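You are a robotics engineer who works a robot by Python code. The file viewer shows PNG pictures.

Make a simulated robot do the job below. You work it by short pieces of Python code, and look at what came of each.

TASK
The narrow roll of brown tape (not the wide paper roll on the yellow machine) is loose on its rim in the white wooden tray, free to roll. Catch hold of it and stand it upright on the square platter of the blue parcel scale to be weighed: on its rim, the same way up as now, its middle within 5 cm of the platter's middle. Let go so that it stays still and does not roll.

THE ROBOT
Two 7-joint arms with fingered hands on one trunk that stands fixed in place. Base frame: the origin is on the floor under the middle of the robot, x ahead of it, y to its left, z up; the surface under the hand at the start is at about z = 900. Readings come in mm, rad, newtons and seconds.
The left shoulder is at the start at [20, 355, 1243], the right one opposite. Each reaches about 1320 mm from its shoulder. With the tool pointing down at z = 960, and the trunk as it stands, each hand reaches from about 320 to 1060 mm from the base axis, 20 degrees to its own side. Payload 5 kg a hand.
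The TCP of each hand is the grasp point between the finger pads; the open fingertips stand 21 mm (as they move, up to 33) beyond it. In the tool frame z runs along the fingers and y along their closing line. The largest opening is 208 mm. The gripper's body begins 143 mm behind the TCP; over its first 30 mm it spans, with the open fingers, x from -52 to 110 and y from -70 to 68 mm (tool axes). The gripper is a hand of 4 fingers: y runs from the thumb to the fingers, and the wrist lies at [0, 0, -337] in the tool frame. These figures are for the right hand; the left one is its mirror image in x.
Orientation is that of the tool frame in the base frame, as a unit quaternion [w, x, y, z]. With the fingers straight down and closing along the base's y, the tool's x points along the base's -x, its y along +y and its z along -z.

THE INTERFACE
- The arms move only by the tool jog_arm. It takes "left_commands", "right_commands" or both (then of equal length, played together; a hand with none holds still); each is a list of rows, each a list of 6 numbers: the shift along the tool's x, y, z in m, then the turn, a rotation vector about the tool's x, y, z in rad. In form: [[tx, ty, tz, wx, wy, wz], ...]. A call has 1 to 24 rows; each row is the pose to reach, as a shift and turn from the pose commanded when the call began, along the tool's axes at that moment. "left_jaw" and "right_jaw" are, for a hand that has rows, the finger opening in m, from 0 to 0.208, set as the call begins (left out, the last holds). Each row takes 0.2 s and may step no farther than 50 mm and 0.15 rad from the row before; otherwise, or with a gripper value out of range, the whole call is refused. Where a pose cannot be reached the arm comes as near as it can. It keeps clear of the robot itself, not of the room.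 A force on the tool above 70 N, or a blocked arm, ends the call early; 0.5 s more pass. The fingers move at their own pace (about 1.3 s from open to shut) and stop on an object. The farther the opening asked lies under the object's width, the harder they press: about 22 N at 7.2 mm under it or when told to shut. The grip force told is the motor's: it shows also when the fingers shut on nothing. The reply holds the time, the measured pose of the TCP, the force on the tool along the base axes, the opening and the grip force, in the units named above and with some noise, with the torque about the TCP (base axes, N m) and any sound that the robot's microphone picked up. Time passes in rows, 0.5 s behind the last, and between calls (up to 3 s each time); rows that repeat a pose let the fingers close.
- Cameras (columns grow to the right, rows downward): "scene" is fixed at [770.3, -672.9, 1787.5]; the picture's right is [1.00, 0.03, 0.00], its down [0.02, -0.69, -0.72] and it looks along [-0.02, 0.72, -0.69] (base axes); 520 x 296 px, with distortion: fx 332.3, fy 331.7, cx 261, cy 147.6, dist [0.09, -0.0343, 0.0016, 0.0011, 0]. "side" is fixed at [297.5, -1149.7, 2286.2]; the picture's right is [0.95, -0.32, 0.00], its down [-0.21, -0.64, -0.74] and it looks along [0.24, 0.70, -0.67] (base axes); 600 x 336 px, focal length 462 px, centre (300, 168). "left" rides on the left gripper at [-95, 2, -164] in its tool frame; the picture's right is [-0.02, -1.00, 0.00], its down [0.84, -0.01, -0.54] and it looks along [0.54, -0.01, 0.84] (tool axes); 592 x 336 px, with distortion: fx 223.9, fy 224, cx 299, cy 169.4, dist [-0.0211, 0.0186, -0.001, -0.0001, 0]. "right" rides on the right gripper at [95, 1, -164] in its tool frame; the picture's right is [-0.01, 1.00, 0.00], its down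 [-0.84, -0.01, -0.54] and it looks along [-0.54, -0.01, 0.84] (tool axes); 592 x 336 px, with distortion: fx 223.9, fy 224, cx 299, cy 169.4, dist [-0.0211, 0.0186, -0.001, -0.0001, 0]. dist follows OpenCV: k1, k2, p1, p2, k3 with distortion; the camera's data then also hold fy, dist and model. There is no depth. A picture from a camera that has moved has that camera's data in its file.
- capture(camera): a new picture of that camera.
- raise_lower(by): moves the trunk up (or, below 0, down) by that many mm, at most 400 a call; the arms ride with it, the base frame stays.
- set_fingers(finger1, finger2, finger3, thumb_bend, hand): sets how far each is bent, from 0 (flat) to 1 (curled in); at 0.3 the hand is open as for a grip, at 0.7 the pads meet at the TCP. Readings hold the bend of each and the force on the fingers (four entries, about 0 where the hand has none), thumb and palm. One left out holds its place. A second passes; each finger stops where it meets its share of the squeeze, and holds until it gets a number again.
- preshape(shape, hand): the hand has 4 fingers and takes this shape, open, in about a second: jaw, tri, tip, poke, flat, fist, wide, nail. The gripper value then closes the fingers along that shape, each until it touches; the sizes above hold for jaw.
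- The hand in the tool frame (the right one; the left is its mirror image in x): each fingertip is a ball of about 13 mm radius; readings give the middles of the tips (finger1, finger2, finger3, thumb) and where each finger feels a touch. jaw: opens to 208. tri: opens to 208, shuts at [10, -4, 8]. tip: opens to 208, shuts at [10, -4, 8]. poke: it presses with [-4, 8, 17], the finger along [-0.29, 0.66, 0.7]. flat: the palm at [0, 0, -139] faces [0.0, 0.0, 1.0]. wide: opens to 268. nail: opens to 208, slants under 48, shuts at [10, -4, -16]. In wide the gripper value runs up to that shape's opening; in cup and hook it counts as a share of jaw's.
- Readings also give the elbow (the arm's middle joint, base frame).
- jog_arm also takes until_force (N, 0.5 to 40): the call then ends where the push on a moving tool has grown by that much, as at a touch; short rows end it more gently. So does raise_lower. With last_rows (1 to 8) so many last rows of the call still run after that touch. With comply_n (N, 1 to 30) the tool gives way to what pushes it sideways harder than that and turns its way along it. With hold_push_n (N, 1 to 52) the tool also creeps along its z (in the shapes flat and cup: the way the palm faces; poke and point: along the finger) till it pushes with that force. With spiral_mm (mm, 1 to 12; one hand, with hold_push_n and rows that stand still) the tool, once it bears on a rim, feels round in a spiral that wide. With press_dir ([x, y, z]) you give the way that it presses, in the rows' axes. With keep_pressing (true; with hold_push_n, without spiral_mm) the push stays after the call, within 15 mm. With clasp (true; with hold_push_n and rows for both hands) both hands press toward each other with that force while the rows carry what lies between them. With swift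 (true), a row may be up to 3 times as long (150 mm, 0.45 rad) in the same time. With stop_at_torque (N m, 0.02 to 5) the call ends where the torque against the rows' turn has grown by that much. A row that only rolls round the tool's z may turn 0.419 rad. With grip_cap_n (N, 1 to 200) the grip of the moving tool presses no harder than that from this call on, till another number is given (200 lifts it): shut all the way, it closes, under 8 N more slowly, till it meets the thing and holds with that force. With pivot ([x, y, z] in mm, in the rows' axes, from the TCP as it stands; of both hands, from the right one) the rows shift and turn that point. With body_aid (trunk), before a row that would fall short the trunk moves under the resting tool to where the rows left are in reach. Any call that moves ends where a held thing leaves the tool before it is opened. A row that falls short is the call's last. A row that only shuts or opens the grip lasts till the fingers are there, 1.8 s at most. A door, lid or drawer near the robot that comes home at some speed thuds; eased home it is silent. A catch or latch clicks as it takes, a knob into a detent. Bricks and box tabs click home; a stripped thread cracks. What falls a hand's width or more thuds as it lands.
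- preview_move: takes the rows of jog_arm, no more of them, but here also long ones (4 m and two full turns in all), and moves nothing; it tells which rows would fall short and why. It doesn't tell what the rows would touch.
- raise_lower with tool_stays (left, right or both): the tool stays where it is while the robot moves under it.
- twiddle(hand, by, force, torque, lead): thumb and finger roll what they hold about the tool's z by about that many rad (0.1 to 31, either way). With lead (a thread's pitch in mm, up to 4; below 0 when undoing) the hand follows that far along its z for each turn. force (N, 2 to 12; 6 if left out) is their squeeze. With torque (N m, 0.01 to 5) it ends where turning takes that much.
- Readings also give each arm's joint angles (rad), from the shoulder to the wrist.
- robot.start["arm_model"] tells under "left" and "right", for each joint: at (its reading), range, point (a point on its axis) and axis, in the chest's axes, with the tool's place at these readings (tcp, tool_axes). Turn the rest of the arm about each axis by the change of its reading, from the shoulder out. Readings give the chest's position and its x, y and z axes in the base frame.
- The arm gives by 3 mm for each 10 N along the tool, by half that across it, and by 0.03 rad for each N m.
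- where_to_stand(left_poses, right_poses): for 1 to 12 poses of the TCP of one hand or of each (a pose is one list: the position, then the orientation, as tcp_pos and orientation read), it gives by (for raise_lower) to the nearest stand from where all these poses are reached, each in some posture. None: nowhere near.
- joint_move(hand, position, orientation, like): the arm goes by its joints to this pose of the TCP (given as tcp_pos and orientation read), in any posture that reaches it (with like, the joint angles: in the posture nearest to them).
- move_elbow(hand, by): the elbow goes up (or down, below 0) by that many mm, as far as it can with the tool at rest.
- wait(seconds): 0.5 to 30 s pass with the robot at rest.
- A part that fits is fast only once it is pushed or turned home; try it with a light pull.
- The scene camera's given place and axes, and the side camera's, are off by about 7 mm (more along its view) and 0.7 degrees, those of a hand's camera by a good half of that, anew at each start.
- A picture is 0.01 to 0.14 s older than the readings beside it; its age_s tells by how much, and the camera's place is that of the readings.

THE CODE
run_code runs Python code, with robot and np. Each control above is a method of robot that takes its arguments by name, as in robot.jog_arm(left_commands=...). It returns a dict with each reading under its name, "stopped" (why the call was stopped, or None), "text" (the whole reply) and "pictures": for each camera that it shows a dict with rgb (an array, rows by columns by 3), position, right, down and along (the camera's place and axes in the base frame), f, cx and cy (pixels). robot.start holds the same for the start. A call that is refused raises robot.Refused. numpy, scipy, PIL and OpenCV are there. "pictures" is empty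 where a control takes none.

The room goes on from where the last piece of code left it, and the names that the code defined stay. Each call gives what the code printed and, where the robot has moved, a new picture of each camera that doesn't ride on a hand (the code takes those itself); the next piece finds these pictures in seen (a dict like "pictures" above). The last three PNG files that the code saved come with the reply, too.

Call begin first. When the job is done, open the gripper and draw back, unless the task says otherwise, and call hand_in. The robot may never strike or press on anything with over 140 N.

Request:
begin()

```text
The code runs in /workdir/runs/start0.
clock: 0.0
left_tcp_pos: [736.7, 245.0, 1341.2]
left_orientation: [0.0, -0.001, 1.0, -0.001]
left_ft_force: [-0.2, 0.5, 0.0]
left_torque: [0.01, 0.02, -0.01]
left_opening: 207.6
left_grip_force: 0.1
left_shape: jaw
left_bend: [0.3, 0.3, 0.3, 0.3]
left_finger forces: [0.1, 0.0, 0.1, 0.0, 0.0, 0.1]
left_fingertips: [[-29.4, 118.1, 8.0], [28.9, 117.2, 7.4], [29.3, -116.3, 7.5], [-29.2, -116.2, 8.2]]
left_joint angles: [2.475, 0.335, -2.251, 1.222, 2.44, -1.648, 2.189]
left_elbow: [342.1, 498.2, 1615.1]
right_tcp_pos: [542.3, -181.5, 1177.1]
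right_orientation: [0.0, 0.0, 1.0, 0.0]
right_ft_force: [-0.3, 0.3, -0.3]
right_torque: [0.02, 0.0, 0.02]
right_opening: 208.1
right_grip_force: 0.1
right_shape: jaw
right_bend: [0.3, 0.3, 0.3, 0.3]
right_finger forces: [0.1, 0.0, 0.0, 0.1, 0.1, 0.0]
right_fingertips: [[29.5, 116.5, 9.0], [-28.5, 116.0, 9.3], [-29.3, -116.1, 9.4], [29.0, -117.3, 7.8]]
right_joint angles: [1.916, 0.625, -1.408, 1.946, 1.974, -1.794, -0.178]
right_elbow: [429.6, -625.0, 1395.6]
trunk travel left (down, up): [-621.0, 0.0]
chest position: [-0.2, 0.7, 1243.5]
chest axes: [[1.0, 0.0, 0.0008], [0.0, 1.0, 0.0], [-0.0008, 0.0, 1.0]]
at 0 s; pictures: scene, side
```

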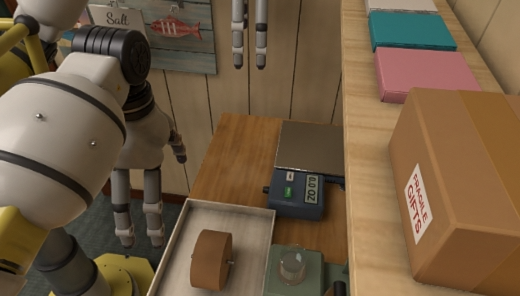

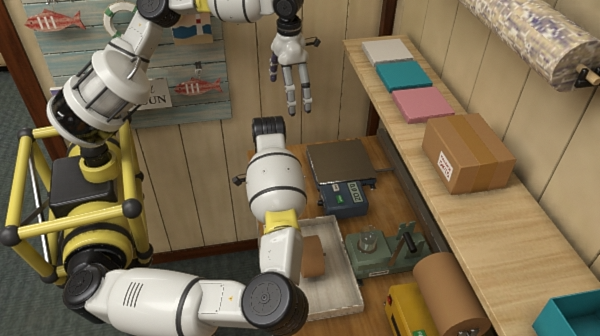

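```python
from PIL import Image
import cv2, json
def save(p, name, s=2):
    im = Image.fromarray(np.asarray(p['rgb']).astype(np.uint8))
    im = im.resize((im.width*s, im.height*s), Image.LANCZOS)
    im.save(name)
print(robot.start.keys())
r = robot.capture(camera='right'); pr = r['pictures']['right']; save(pr,'r.png')
print({k:v for k,v in pr.items() if k!='rgb'})
r = robot.capture(camera='left'); pl = r['pictures']['left']; save(pl,'l.png')
print({k:v for k,v in pl.items() if k!='rgb'})
r = robot.capture(camera='scene'); ps = r['pictures']['scene']; save(ps,'s.png',3)
print({k:v for k,v in ps.items() if k!='rgb'})
print(r['text'])
print(robot.start['arm_model'])
```

```text
dict_keys(['stopped', 'text', 'clock', 'left_tcp_pos', 'left_orientation', 'left_ft_force', 'left_torque', 'left_opening', 'left_grip_force', 'left_shape', 'left_bend', 'left_finger forces', 'left_fingertips', 'left_joint angles', 'left_elbow', 'right_tcp_pos', 'right_orientation', 'right_ft_force', 'right_torque', 'right_opening', 'right_grip_force', 'right_shape', 'right_bend', 'right_finger forces', 'right_fingertips', 'right_joint angles', 'right_elbow', 'trunk travel left (down, up)', 'chest position', 'chest axes', 'pictures', 'arm_model'])
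{'position': array([ 446.4, -180.4, 1341.4]), 'right': array([1.610e-02, 9.999e-01, 1.000e-04]), 'down': array([ 0.8421, -0.0136,  0.5391]), 'along': array([ 0.539 , -0.0086, -0.8422]), 'f': 223.9, 'cx': 299.0, 'cy': 169.4, 'fy': 224.0, 'dist': array([-0.0211,  0.0186, -0.001 , -0.0001,  0.    ]), 'model': 'radial', 'age_s': 0.038}
{'position': array([ 830.7,  247.5, 1506.1]), 'right': array([ 1.450e-02, -9.999e-01, -4.000e-04]), 'down': array([-0.8432, -0.0124,  0.5375]), 'along': array([-0.5374, -0.0074, -0.8433]), 'f': 223.9, 'cx': 299.0, 'cy': 169.4, 'fy': 224.0, 'dist': array([-0.0211,  0.0186, -0.001 , -0.0001,  0.    ]), 'model': 'radial', 'age_s': 0.027}
{'position': array([ 770.3, -672.9, 1787.5]), 'right': array([0.9997, 0.0262, 0.    ]), 'down': array([ 0.0181, -0.6907, -0.7229]), 'along': array([-0.019 ,  0.7226, -0.691 ]), 'f': 332.3, 'cx': 261.0, 'cy': 147.6, 'fy': 331.7, 'dist': array([ 0.09  , -0.0343,  0.0016,  0.0011,  0.    ]), 'model': 'radial', 'age_s': 0.039}
taken
{'left': {'at': [2.47418, 0.3358, -2.25095, 1.22225, 2.4398, -1.64724, 2.18899], 'range': [[-1.15192, 2.96706], [-0.40143, 2.56563], [-2.56563, 2.56563], [0.03491, 2.51327], [-2.86234, 2.86234], [-2.00713, 2.00713], [-3.00197, 3.00197]], 'point': [[20.0, 268.6, 0.0], [20.0, 355.3, 0.0], [109.4, 405.7, 113.4], [342.1, 495.9, 370.9], [476.6, 429.9, 410.7], [736.7, 245.2, 435.1], [736.6, 245.2, 380.1]], 'axis': [[0.0, -1.0, 0.0], [-0.7854, 0.0, 0.619], [-0.5845, -0.3295, -0.7415], [0.4823, 0.5938, -0.644], [-0.8129, 0.5774, -0.0764], [-0.5791, -0.8153, 0.0003], [0.0002, 0.0003, 1.0]], 'slides': [False, False, False, False, False, False, False], 'tcp': [736.6, 245.1, 98.0], 'tool_axes': [[-1.0, -0.0006, 0.0002], [-0.0006, 1.0, -0.0003], [-0.0002, -0.0003, -1.0]]}, 'right': {'at': [1.91567, 0.62413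, -1.40935, 1.94657, 1.97432, -1.79367, -0.17837], 'range': [[-1.15192, 2.96706], [-0.40143, 2.56563], [-2.56563, 2.56563], [0.03491, 2.51327], [-2.86234, 2.86234], [-2.00713, 2.00713], [-3.00197, 3.00197]], 'point': [[20.0, -268.6, 0.0], [20.0, -355.3, 0.0], [136.8, -444.7, 41.9], [427.4, -623.4, 152.7], [486.6, -488.2, 200.2], [542.4, -181.3, 271.1], [542.3, -181.3, 216.1]], 'axis': [[0.0, -1.0, 0.0], [0.3381, 0.0, -0.9411], [0.7637, -0.5844, 0.2743], [-0.4221, -0.1304, 0.8971], [0.1742, 0.9595, 0.2215], [0.9839, -0.1785, -0.0007], [-0.0006, 0.0006, -1.0]], 'slides': [False, False, False, False, False, False, False], 'tcp': [542.2, -181.1, -66.1], 'tool_axes': [[-1.0, 0.0012, 0.0006], [0.0012, 1.0, 0.0006], [-0.0006, 0.0006, -1.0]]}}
at 0 s; pictures: r.png, l.png, s.png
```

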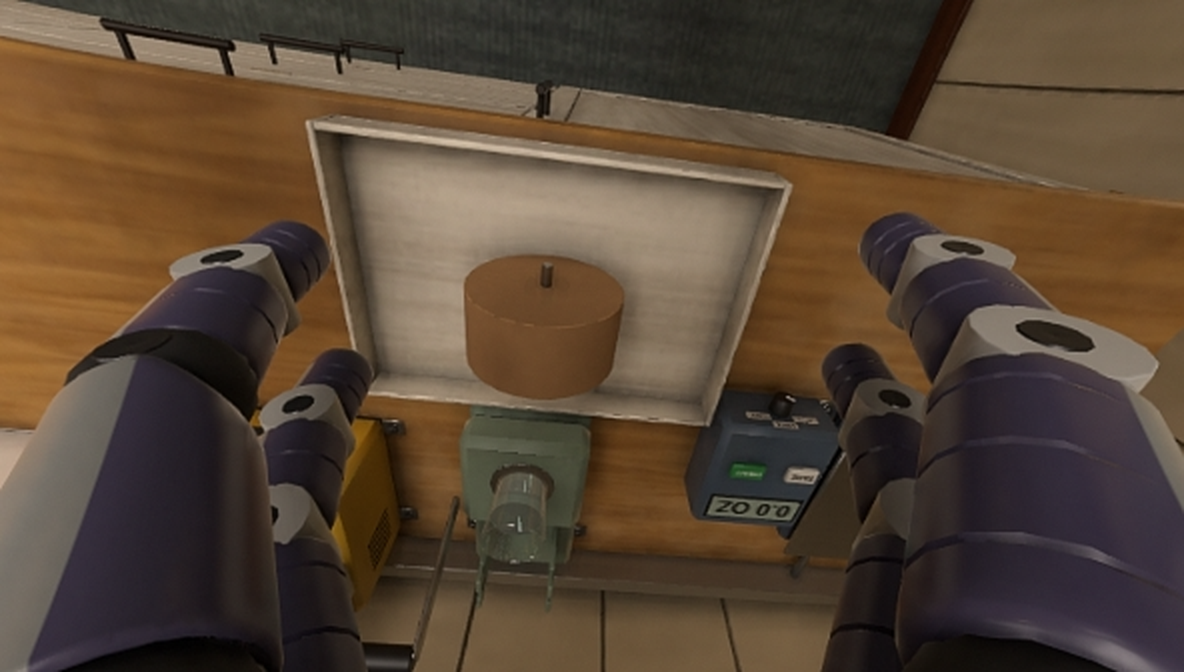

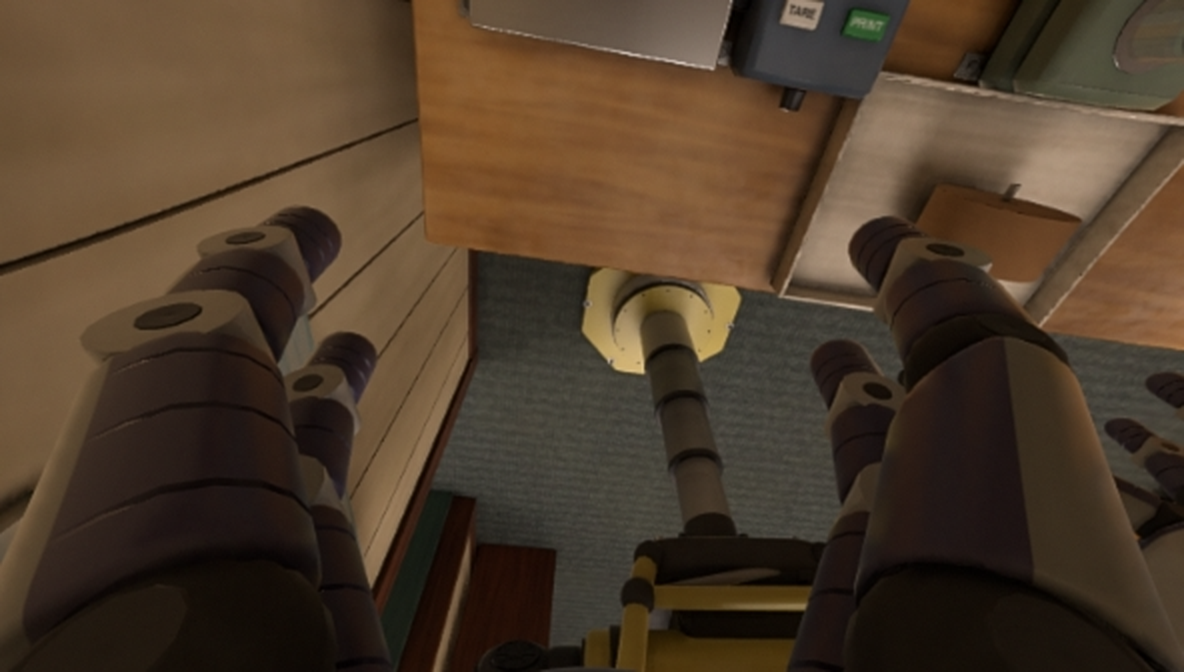

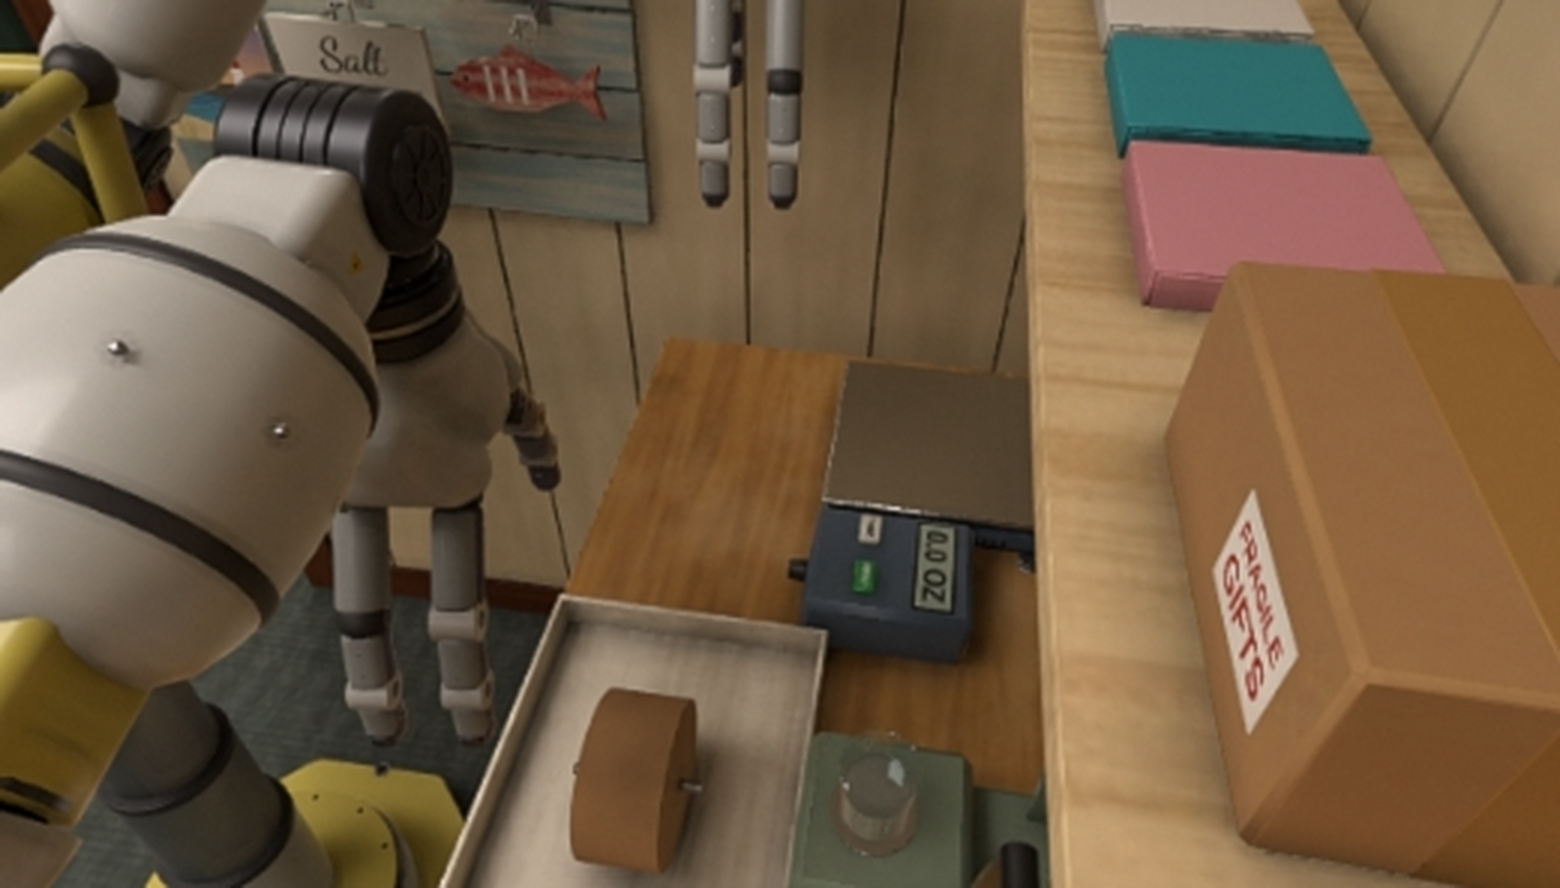

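```python
ims=[]
for i in range(6):
    r = robot.capture(camera='right'); p=r['pictures']['right']
    ims.append(np.asarray(p['rgb'])[40:230,130:420])
    print(r.get('clock'), r.keys() if i==0 else '')
    w = robot.wait(seconds=0.5); print(w['clock'])
im = np.vstack([np.hstack(ims[:3]), np.hstack(ims[3:])])
Image.fromarray(im.astype(np.uint8)).resize((im.shape[1]*2, im.shape[0]*2), Image.LANCZOS).save('seq.png')
r = robot.capture(camera='side'); save(r['pictures']['side'],'side.png',3)
```

```text
None dict_keys(['stopped', 'text', 'taken', 'pictures'])
0.5
None 
1.0
None 
1.5
None 
2.0
None 
2.5
None 
3.1
at 3 s; pictures: scene, side, seq.png, side.png
```

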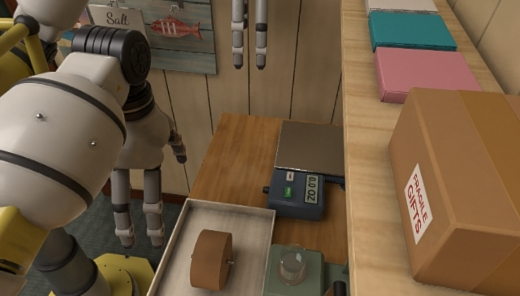

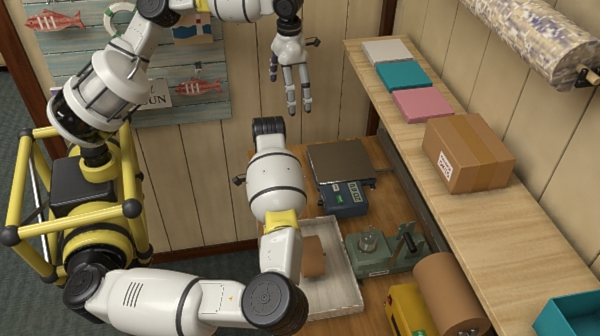

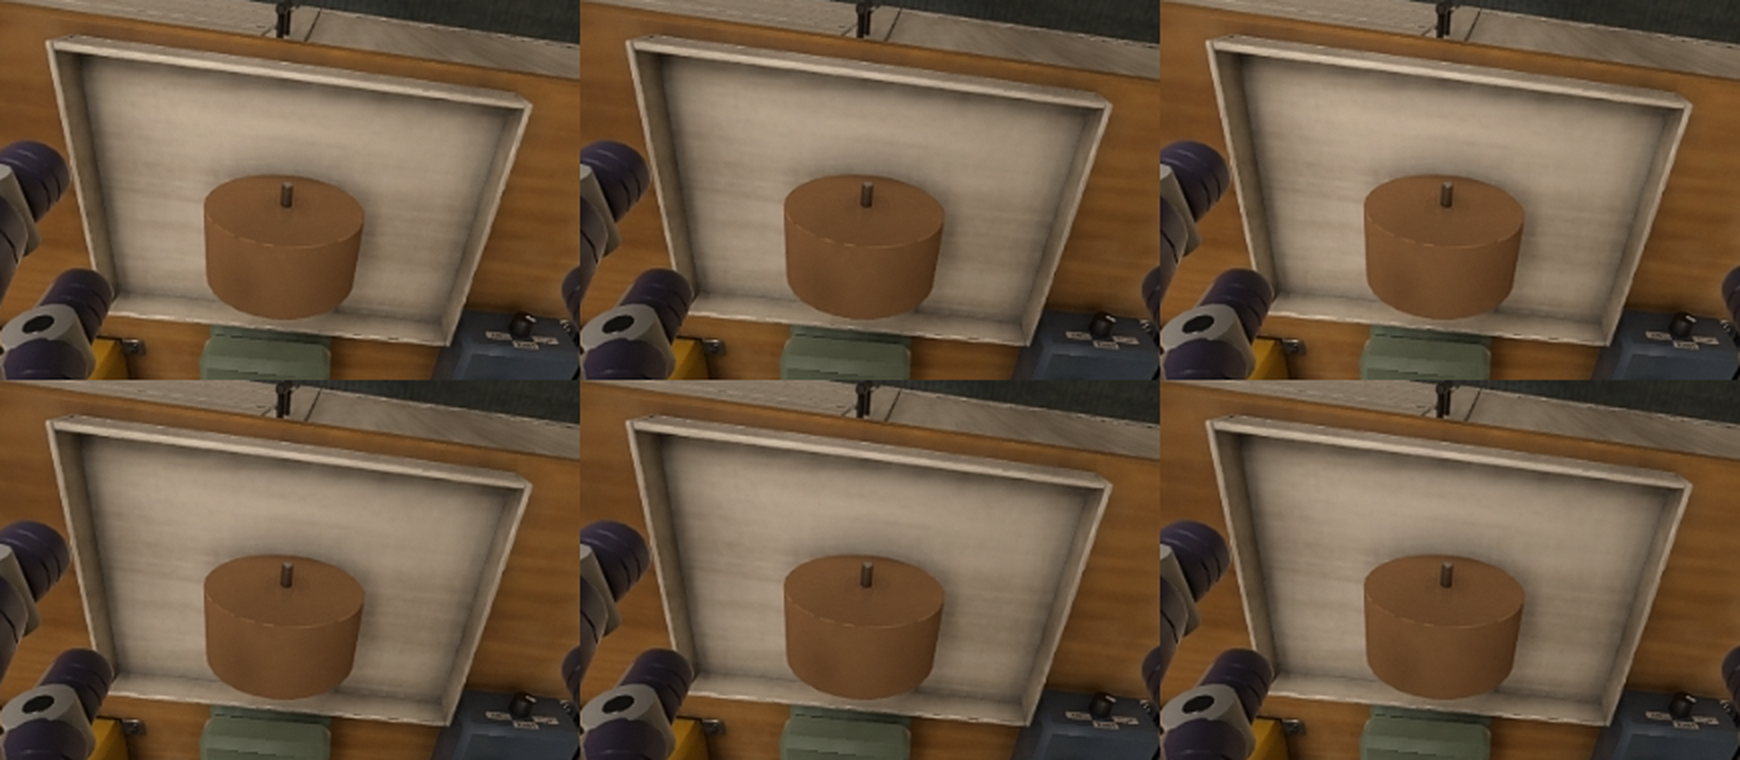

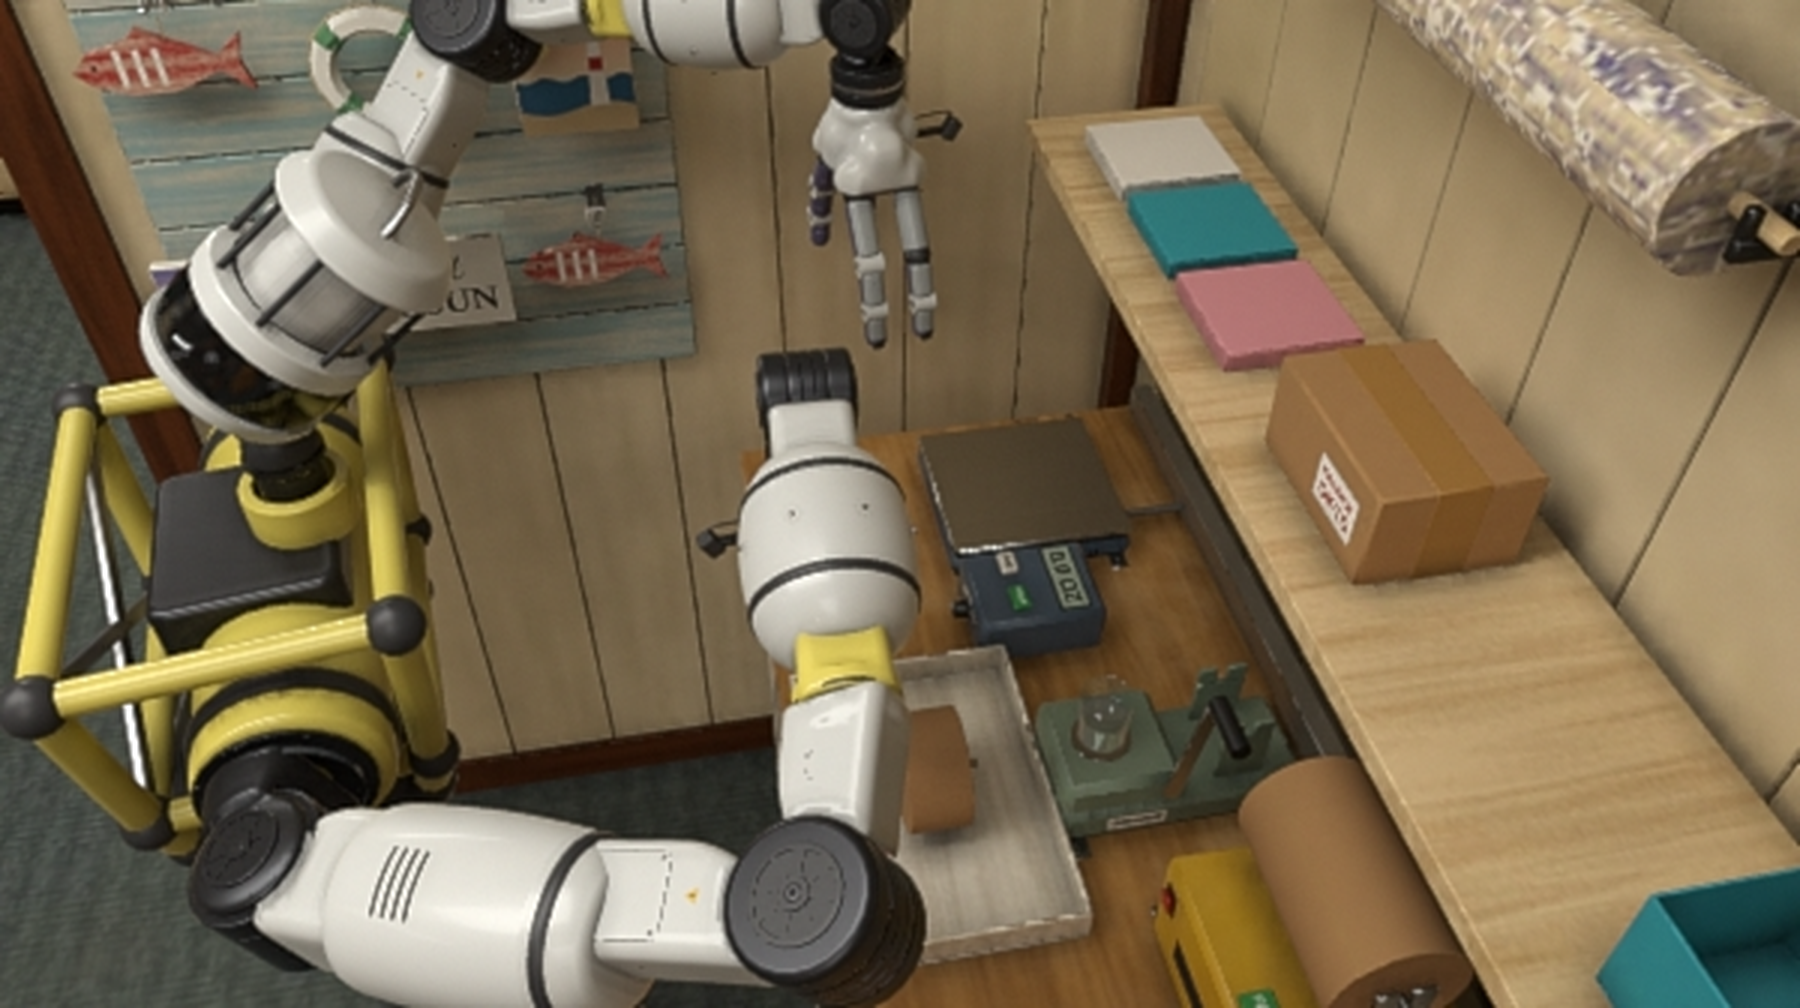

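```python
pside = r['pictures']['side']
def Kd(p):
    K=np.array([[p['f'],0,p['cx']],[0,p.get('fy',p['f']),p['cy']],[0,0,1.]])
    d=np.array(p.get('dist',np.zeros(5)),float)
    return K,d
def ray(p,u,v):
    K,d=Kd(p)
    x,y=cv2.undistortPoints(np.array([[[u,v]]],float),K,d)[0,0]
    D=x*np.array(p['right'])+y*np.array(p['down'])+np.array(p['along'])
    return np.array(p['position'],float),D/np.linalg.norm(D)
def proj(p,P):
    P=np.atleast_2d(np.array(P,float))
    K,d=Kd(p)
    Rm=np.array([p['right'],p['down'],p['along']],float)
    Q=(P-np.array(p['position']))@Rm.T
    return cv2.projectPoints(Q,np.zeros(3),np.zeros(3),K,d)[0][:,0]
def tri(obs):
    A=np.zeros((3,3));b=np.zeros(3);rs=[]
    for p,u,v in obs:
        o,D=ray(p,u,v);M=np.eye(3)-np.outer(D,D);A+=M;b+=M@o;rs.append((o,M))
    X=np.linalg.solve(A,b)
    return X.round(1),[round(float(np.linalg.norm(M@(X-o))),1) for o,M in rs]
def onz(p,u,v,z):
    o,D=ray(p,u,v);return (o+D*(z-o[2])/D[2]).round(1)
def S(p,u,v,s): return (p,(u+.5)/s-.5,(v+.5)/s-.5)
print('pin near tip',tri([S(pr,547,266,2),S(ps,576,769,3)]))
print('pin far tip',tri([S(pl,1015,186,2),S(ps,701,788,3),S(pside,977,762,3)]))
print('tray corner +y near',tri([S(pr,790,183,2),S(ps,560,595,3),S(pl,778,296,2)]))
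print('tray corner +y far',tri([S(pr,712,425,2),S(ps,827,631,3),S(pside,1003,646,3)]))
print('tray corner -y far',tri([S(pr,362,393,2),S(pside,1090,915,3)]))
print('platter near -y',tri([S(pl,716,68,2),S(ps,824,499,3),S(pside,955,551,3)]))
print('platter near +y',tri([S(pl,472,26,2),S(ps,848,362,3),S(pside,920,437,3)]))
for z in (960,980,1000):
    print(z,[onz(*S(pside,u,v,3),z) for u,v in [(955,551),(920,437),(1080,420),(1130,532)]])
print('print btn',tri([S(pr,748,472,2),S(ps,864,577,3),S(pl,866,24,2),S(pside,1018,597,3)]))
print('table corner',tri([S(pl,426,240,2),S(ps,668,339,3),S(pside,743,453,3)]))
print('pink corner',tri([S(ps,1155,272,3),S(pside,1228,343,3)]))
print('box corner',tri([S(ps,1365,680,3),S(pside,1385,505,3)]))
print('box corner bottom',tri([S(ps,1240,838,3),S(pside,1352,580,3)]))
```

```text
pin near tip (array([ 588.5, -234.8,  987.6]), [12.4, 12.4])
pin far tip (array([ 697.4, -242.5,  970.3]), [10.2, 12.8, 8.6])
tray corner +y near (array([534. , -17.2, 936.2]), [11.2, 18.9, 9.7])
tray corner +y far (array([800.4, -65. , 960.3]), [10.7, 10.8, 1.3])
tray corner -y far (array([ 752.1, -448. ,  956.9]), [5.9, 5.9])
platter near -y (array([807.1, 122.8, 946.9]), [13.6, 12.6, 6.8])
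platter near +y (array([841.6, 379.6, 942.3]), [12.3, 13.5, 4.6])
960 [array([801.3, 119. , 960. ]), array([836.2, 366.4, 960. ]), array([1081. ,  327.2,  960. ]), array([1045.5,   77.1,  960. ])]
980 [array([793.7,  99.8, 980. ]), array([828.1, 343.5, 980. ]), array([1069.2,  305. ,  980. ]), array([1034.2,   58.6,  980. ])]
1000 [array([ 786.1,   80.7, 1000. ]), array([ 820. ,  320.7, 1000. ]), array([1057.4,  282.7, 1000. ]), array([1022.9,   40.1, 1000. ])]
print btn (array([847.5, -13.7, 983. ]), [11.0, 15.6, 12.5, 7.9])
table corner (array([585.7, 497.1, 882.1]), [13.5, 17.5, 7.7])
pink corner (array([ 980.6, -159. , 1450.3]), [5.8, 5.8])
box corner (array([ 916. , -512.6, 1555.2]), [4.8, 4.8])
box corner bottom (array([ 900.9, -521.3, 1484. ]), [6.7, 6.7])
at 3 s; pictures: none, as the robot has not moved
```

```python
def plane(p,a,b,s):
    o,D1=ray(*S(p,*a,s));_,D2=ray(*S(p,*b,s));n=np.cross(D1,D2);n/=np.linalg.norm(n);return n,n@o
n1,d1=plane(ps,(1028,10),(1052,880),3)
n2,d2=plane(pside,(1030,122),(1510,1005),3)
for y in (-600,-400,-200,0,200,400):
    xz=np.linalg.solve([[n1[0],n1[2]],[n2[0],n2[2]]],[d1-n1[1]*y,d2-n2[1]*y]);print(y,xz.round())
for z in (1400,1420,1440,1460): print(z,onz(*S(pside,1030,122,3),z),onz(*S(pside,1220,106,3),z))
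def crop(p,box,s,name):
    im=Image.fromarray(np.asarray(p['rgb']).astype(np.uint8)).crop(box)
    im.resize((im.width*s,im.height*s),Image.LANCZOS).save(name)
crop(pr,(210,100,340,220),8,'c1.png')
crop(ps,(170,210,260,296),10,'c2.png')
crop(pside,(290,120,410,230),8,'c3.png')
```

```text
-600 [ 845. 1449.]
-400 [ 872. 1451.]
-200 [ 899. 1454.]
0 [ 926. 1456.]
200 [ 953. 1458.]
400 [ 980. 1461.]
1400 [1021.2  453.7 1400. ] [1289.9  413.7 1400. ]
1420 [1004.9  417.5 1420. ] [1267.5  378.4 1420. ]
1440 [ 988.5  381.4 1440. ] [1245.1  343.1 1440. ]
1460 [ 972.2  345.2 1460. ] [1222.7  307.8 1460. ]
at 3 s; pictures: c1.png, c2.png, c3.png
```

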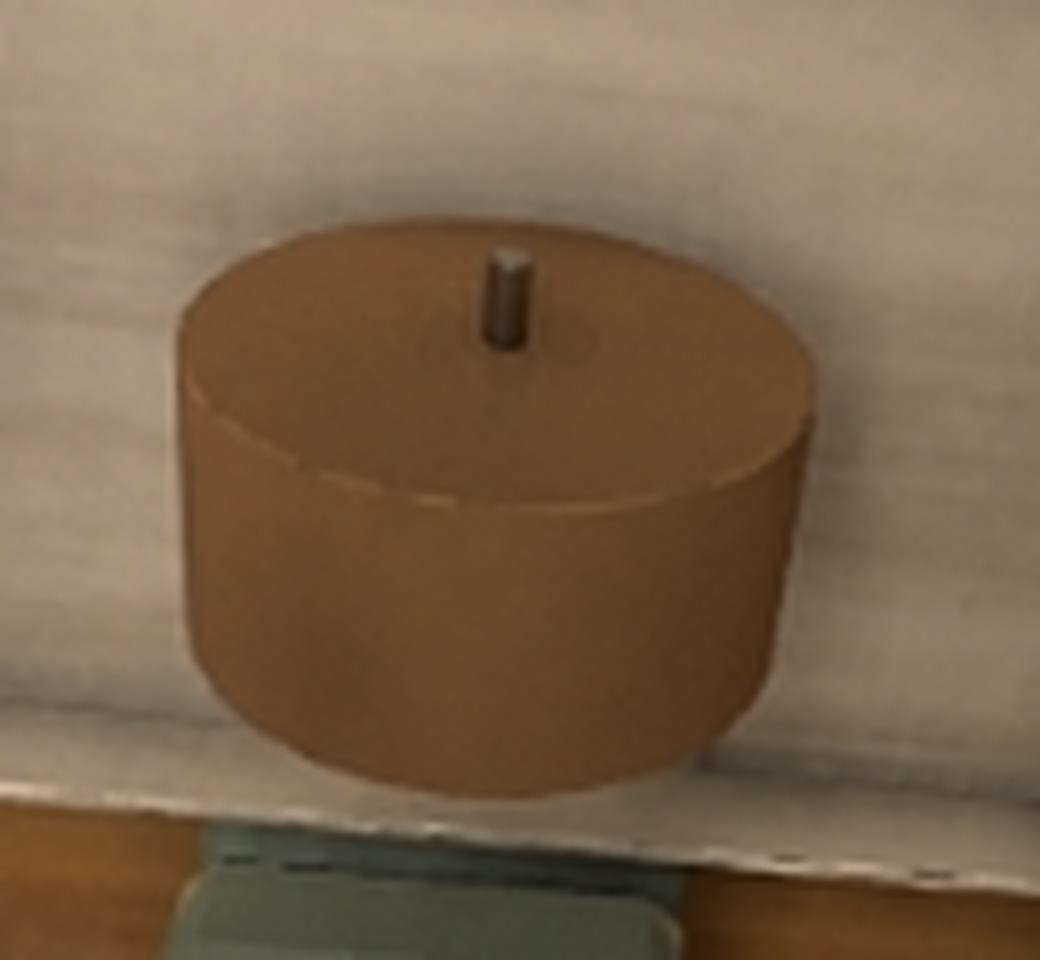

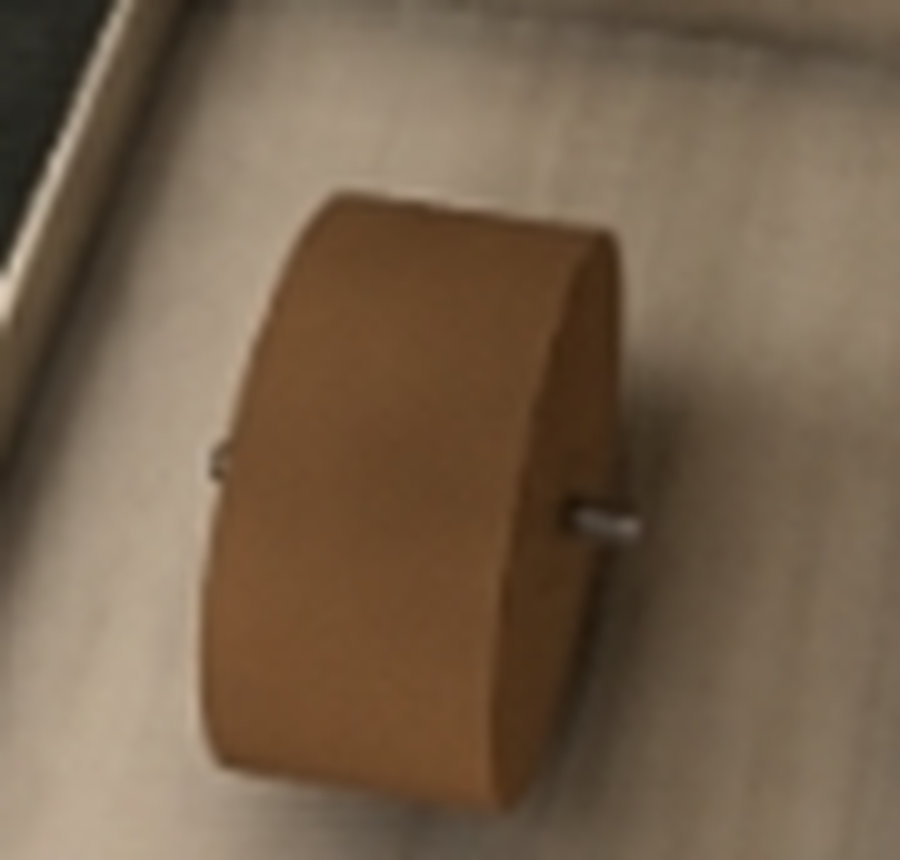

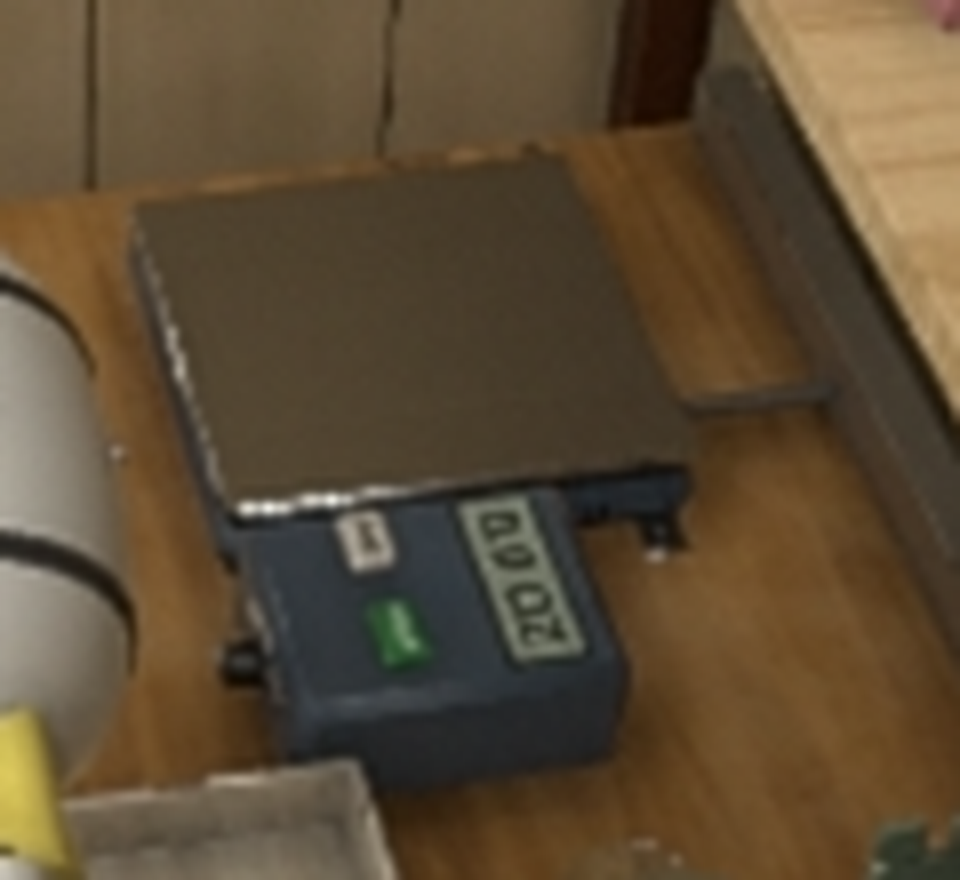

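```python
from scipy.spatial.transform import Rotation as Rot
print('fish mouth',tri([S(ps,450,79,3),S(pside,524,270,3)]))
print('board corner',tri([S(ps,652,222,3),S(pside,696,355,3)]))
print('floor', onz(*S(pside,470,790,3),0), onz(*S(pside,770,745,3),0))
def q2R(q): return Rot.from_quat([q[1],q[2],q[3],q[0]])
def R2q(R):
    x,y,z,w=R.as_quat();return [float(w),float(x),float(y),float(z)]
st=robot.wait(seconds=0.5)
def pose(h,s=None):
    s=s or st
    return np.array(s[h+'_tcp_pos'],float),q2R(s[h+'_orientation'])
def rows_to(P0,R0,P1,R1,step=30,ang=0.1,n=None,smooth=True):
    d=R0.inv().apply(np.array(P1,float)-P0)/1000;w=(R0.inv()*R1).as_rotvec()
    k=1.5 if smooth else 1
    if n is None: n=int(max(1,np.ceil(k*max(np.linalg.norm(d)*1000/step,np.linalg.norm(w)/ang))))
    t=np.arange(1,n+1)/n
    if smooth: t=t*t*(3-2*t)
    return [list(map(float,np.r_[d*a,w*a])) for a in t]
P0,R0=pose('left')
rows=rows_to(P0,R0,[450,330,1341],R0)
print(len(rows))
pv=robot.preview_move(left_commands=rows);print(pv['text'])
```

```text
fish mouth (array([ 321.9,  548.1, 1245. ]), [3.0, 3.0])
board corner (array([ 547.7,  585.9, 1024.3]), [2.1, 2.1])
floor [  9.6 702.6   0. ] [606.8 620.7   0. ]
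15
every row is in reach
left fingertips at the last pose, as now bent (base frame): [[479.0, 448.0, 1334.0], [421.0, 447.0, 1334.0], [421.0, 213.0, 1334.0], [479.0, 214.0, 1334.0]]
at 4 s; pictures: scene, side
```

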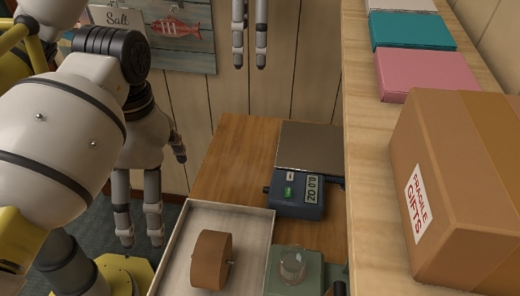

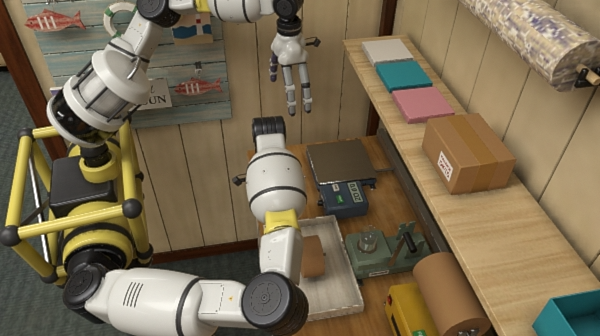

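```python
cmd={}
cmd['left']=(np.array([736.7,245,1341.2]),q2R([0,0,1,0]))
cmd['right']=(np.array([542.3,-181.5,1177.1]),q2R([0,0,1,0]))
def show(s,h):
    print('t',s['clock'],'stop',s['stopped'],'pos',s[h+'_tcp_pos'],'q',s[h+'_orientation'],'F',s[h+'_ft_force'],'T',s[h+'_torque'],'open',s[h+'_opening'],'grip',s[h+'_grip_force'],'elbow',s[h+'_elbow'],'J',s[h+'_joint angles'])
def go(h,P,R=None,step=30,ang=0.1,n=None,quiet=False,smooth=True,**kw):
    global st
    P0,R0=cmd[h]
    if R is None:R=R0
    rows=rows_to(P0,R0,P,R,step,ang,n,smooth)
    assert len(rows)<=24,len(rows)
    st=robot.jog_arm(**{h+'_commands':rows},**kw)
    if st['stopped']: cmd[h]=pose(h,st); print(st['text'])
    else: cmd[h]=(np.array(P,float),R)
    if not quiet: show(st,h)
    return st
for P in ([700,255,1390],[660,265,1440],[610,275,1480]):
    s=go('left',P,left_jaw=0.06)
    if s['left_elbow'][1]>520 or s['stopped']:break
```

```text
t 4.8 stop None pos [699.8, 255.7, 1390.4] q [0.002, 0.0, 1.0, -0.001] F [0.4, -0.2, -0.6] T [0.0, 0.02, 0.0] open 147.3 grip 0.1 elbow [321.1, 522.0, 1619.7] J [2.512, 0.389, -2.162, 1.25, 2.409, -1.733, 2.238]
at 5 s; pictures: scene, side
```

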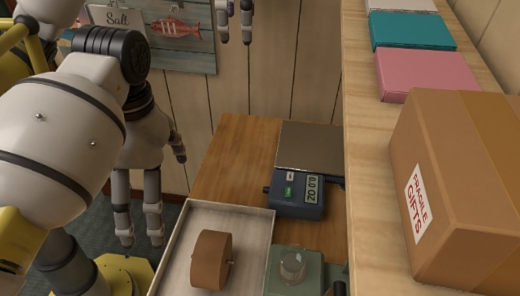

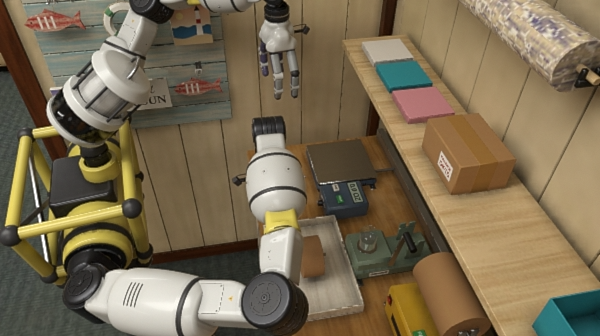

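```python
st=robot.move_elbow(hand='left',by=20);show(st,'left')
if st['left_elbow'][1]<522:
  for P in ([690,250,1430],[675,245,1480]):
    s=go('left',P)
    if s['left_elbow'][1]>525 or s['stopped']:break
```

```text
t 6.9 stop None pos [699.9, 255.5, 1389.4] q [-0.001, 0.0, 1.0, 0.0] F [0.9, 0.3, -0.1] T [-0.05, 0.05, 0.03] open 60.1 grip 0.1 elbow [307.5, 503.0, 1640.2] J [2.567, 0.344, -2.286, 1.243, 2.499, -1.691, 2.176]
t 8.0 stop None pos [690.5, 251.1, 1430.5] q [0.003, 0.0, 1.0, 0.0] F [0.3, 0.3, 0.4] T [-0.02, -0.01, -0.05] open 60.1 grip 0.0 elbow [312.7, 504.9, 1630.7] J [2.531, 0.363, -2.142, 1.182, 2.423, -1.801, 2.227]
t 9.0 stop None pos [673.9, 244.6, 1481.3] q [0.002, 0.0, 1.0, -0.001] F [-0.7, 0.6, 0.2] T [0.0, -0.02, 0.02] open 60.1 grip 0.1 elbow [310.0, 487.9, 1644.5] J [2.557, 0.325, -2.124, 1.089, 2.445, -1.885, 2.211]
at 9 s; pictures: scene, side
```

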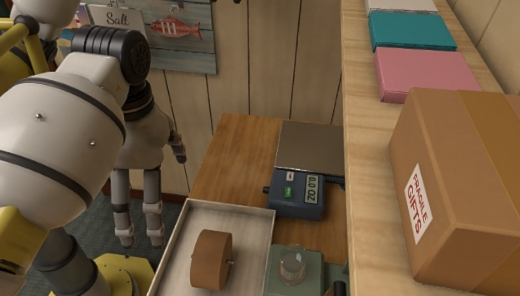

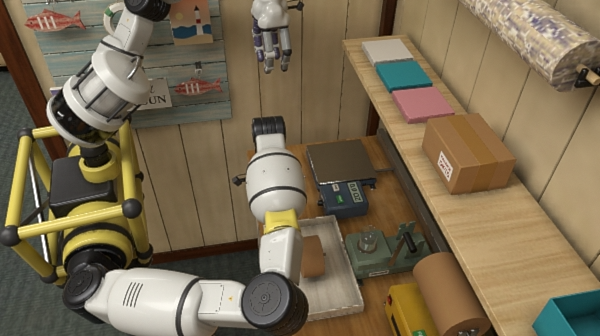

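```python
def RT(psi,t):
    psi=np.radians(psi);t=np.radians(t);h=np.array([np.cos(psi),np.sin(psi),0]);U=np.array([0,0,1.])
    z=np.sin(t)*h-np.cos(t)*U;x=-(np.cos(t)*h+np.sin(t)*U);y=np.cross(z,x)
    return Rot.from_matrix(np.c_[x,y,z])
V={'v0':pr}
def snap(name,s=2,cam='right'):
    p=robot.capture(camera=cam)['pictures'][cam];V[name]=p;save(p,name+'.png',s);return p
go('right',[620,-60,1177],RT(10,10));robot.wait(seconds=0.5);snap('v1')
go('right',[740,90,1170],RT(30,30));robot.wait(seconds=0.5);snap('v2')
```

```text
t 10.9 stop None pos [619.4, -57.8, 1178.1] q [0.085, -0.086, 0.993, 0.005] F [-0.1, 0.4, 0.4] T [-0.01, -0.05, 0.03] open 208.1 grip 0.1 elbow [477.6, -518.2, 1406.6] J [1.908, 0.398, -1.426, 1.792, 1.777, -1.716, -0.319]
t 13.8 stop None pos [739.8, 90.6, 1170.6] q [0.249, -0.25, 0.933, 0.066] F [-0.3, -0.6, 0.2] T [-0.01, -0.02, -0.05] open 208.1 grip 0.1 elbow [502.4, -451.7, 1380.9] J [1.838, 0.257, -1.456, 1.67, 1.435, -1.407, -0.642]
at 14 s; pictures: scene, side, v1.png, v2.png
```

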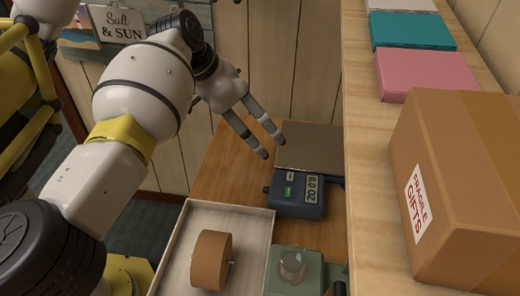

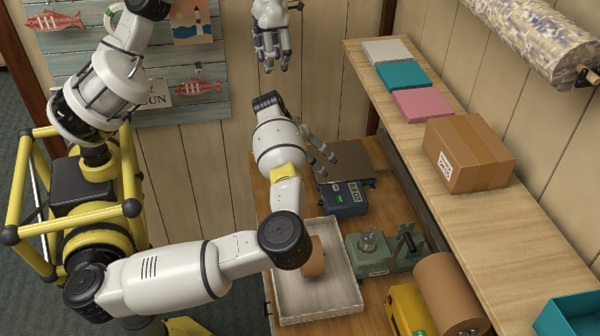

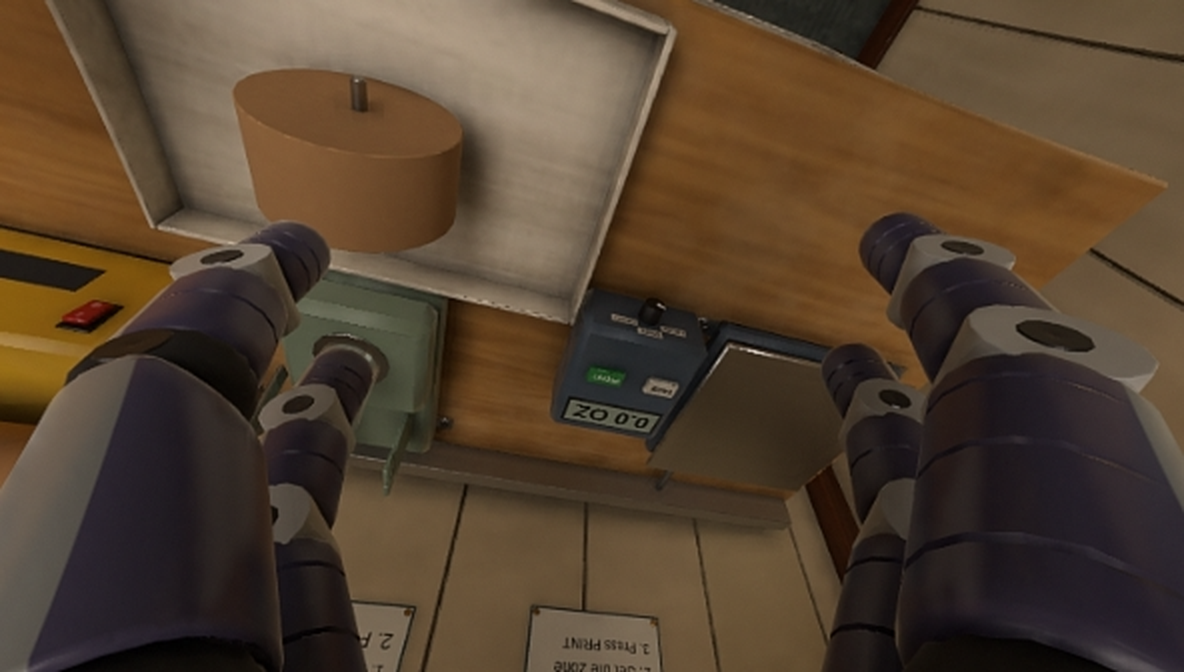

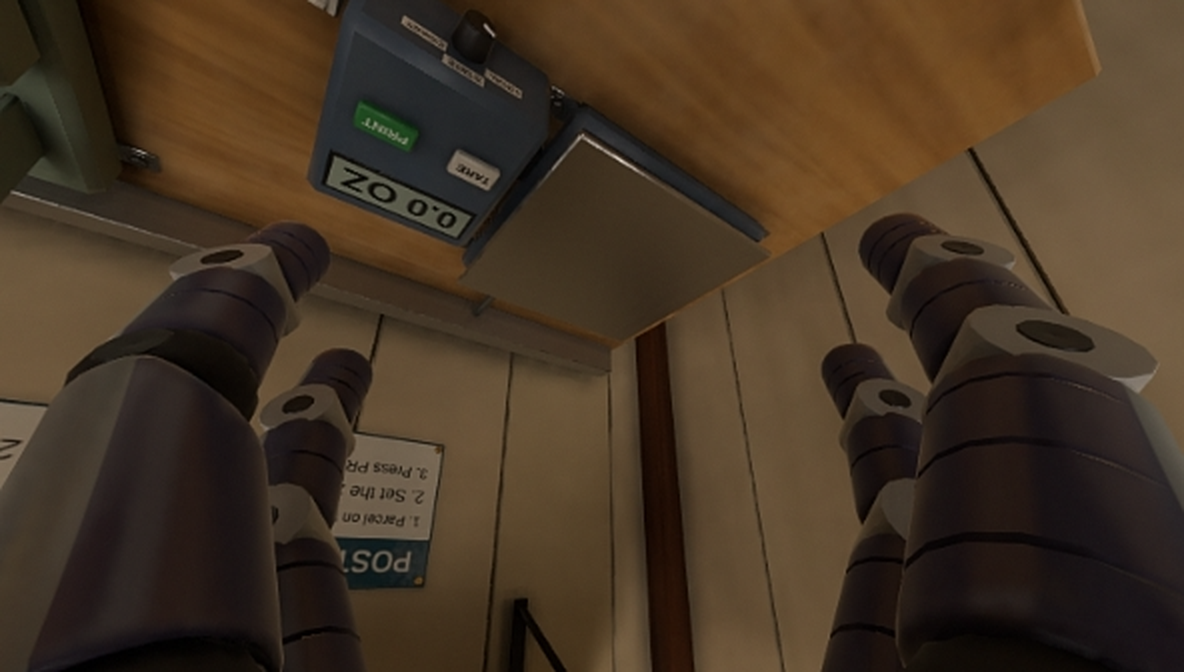

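```python
go('right',[860,180,1150],RT(30,25));robot.wait(seconds=0.5);snap('v3')
go('right',[680,-60,1190],RT(45,25))
go('right',[630,-280,1170],RT(82,15));robot.wait(seconds=0.5);snap('v4')
```

```text
t 16.2 stop None pos [860.1, 179.7, 1150.3] q [0.206, -0.251, 0.944, 0.054] F [0.0, 0.9, -1.0] T [-0.06, -0.04, -0.02] open 208.1 grip 0.0 elbow [512.9, -291.4, 1363.5] J [1.803, -0.051, -1.47, 1.063, 1.485, -1.408, -0.953]
t 20.2 stop None pos [679.6, -60.9, 1190.2] q [0.204, -0.371, 0.902, 0.082] F [-0.4, 0.0, 0.5] T [0.05, 0.03, 0.04] open 208.1 grip 0.0 elbow [455.8, -594.2, 1358.5] J [1.817, 0.564, -1.351, 1.874, 1.637, -1.466, -0.995]
t 23.1 stop None pos [629.7, -280.1, 1169.0] q [0.099, -0.648, 0.75, 0.086] F [0.6, 0.3, -0.1] T [0.0, -0.02, -0.01] open 208.1 grip 0.1 elbow [369.5, -724.9, 1310.5] J [1.737, 0.873, -1.264, 1.854, 1.908, -1.707, -1.927]
at 24 s; pictures: scene, side, v3.png, v4.png
```

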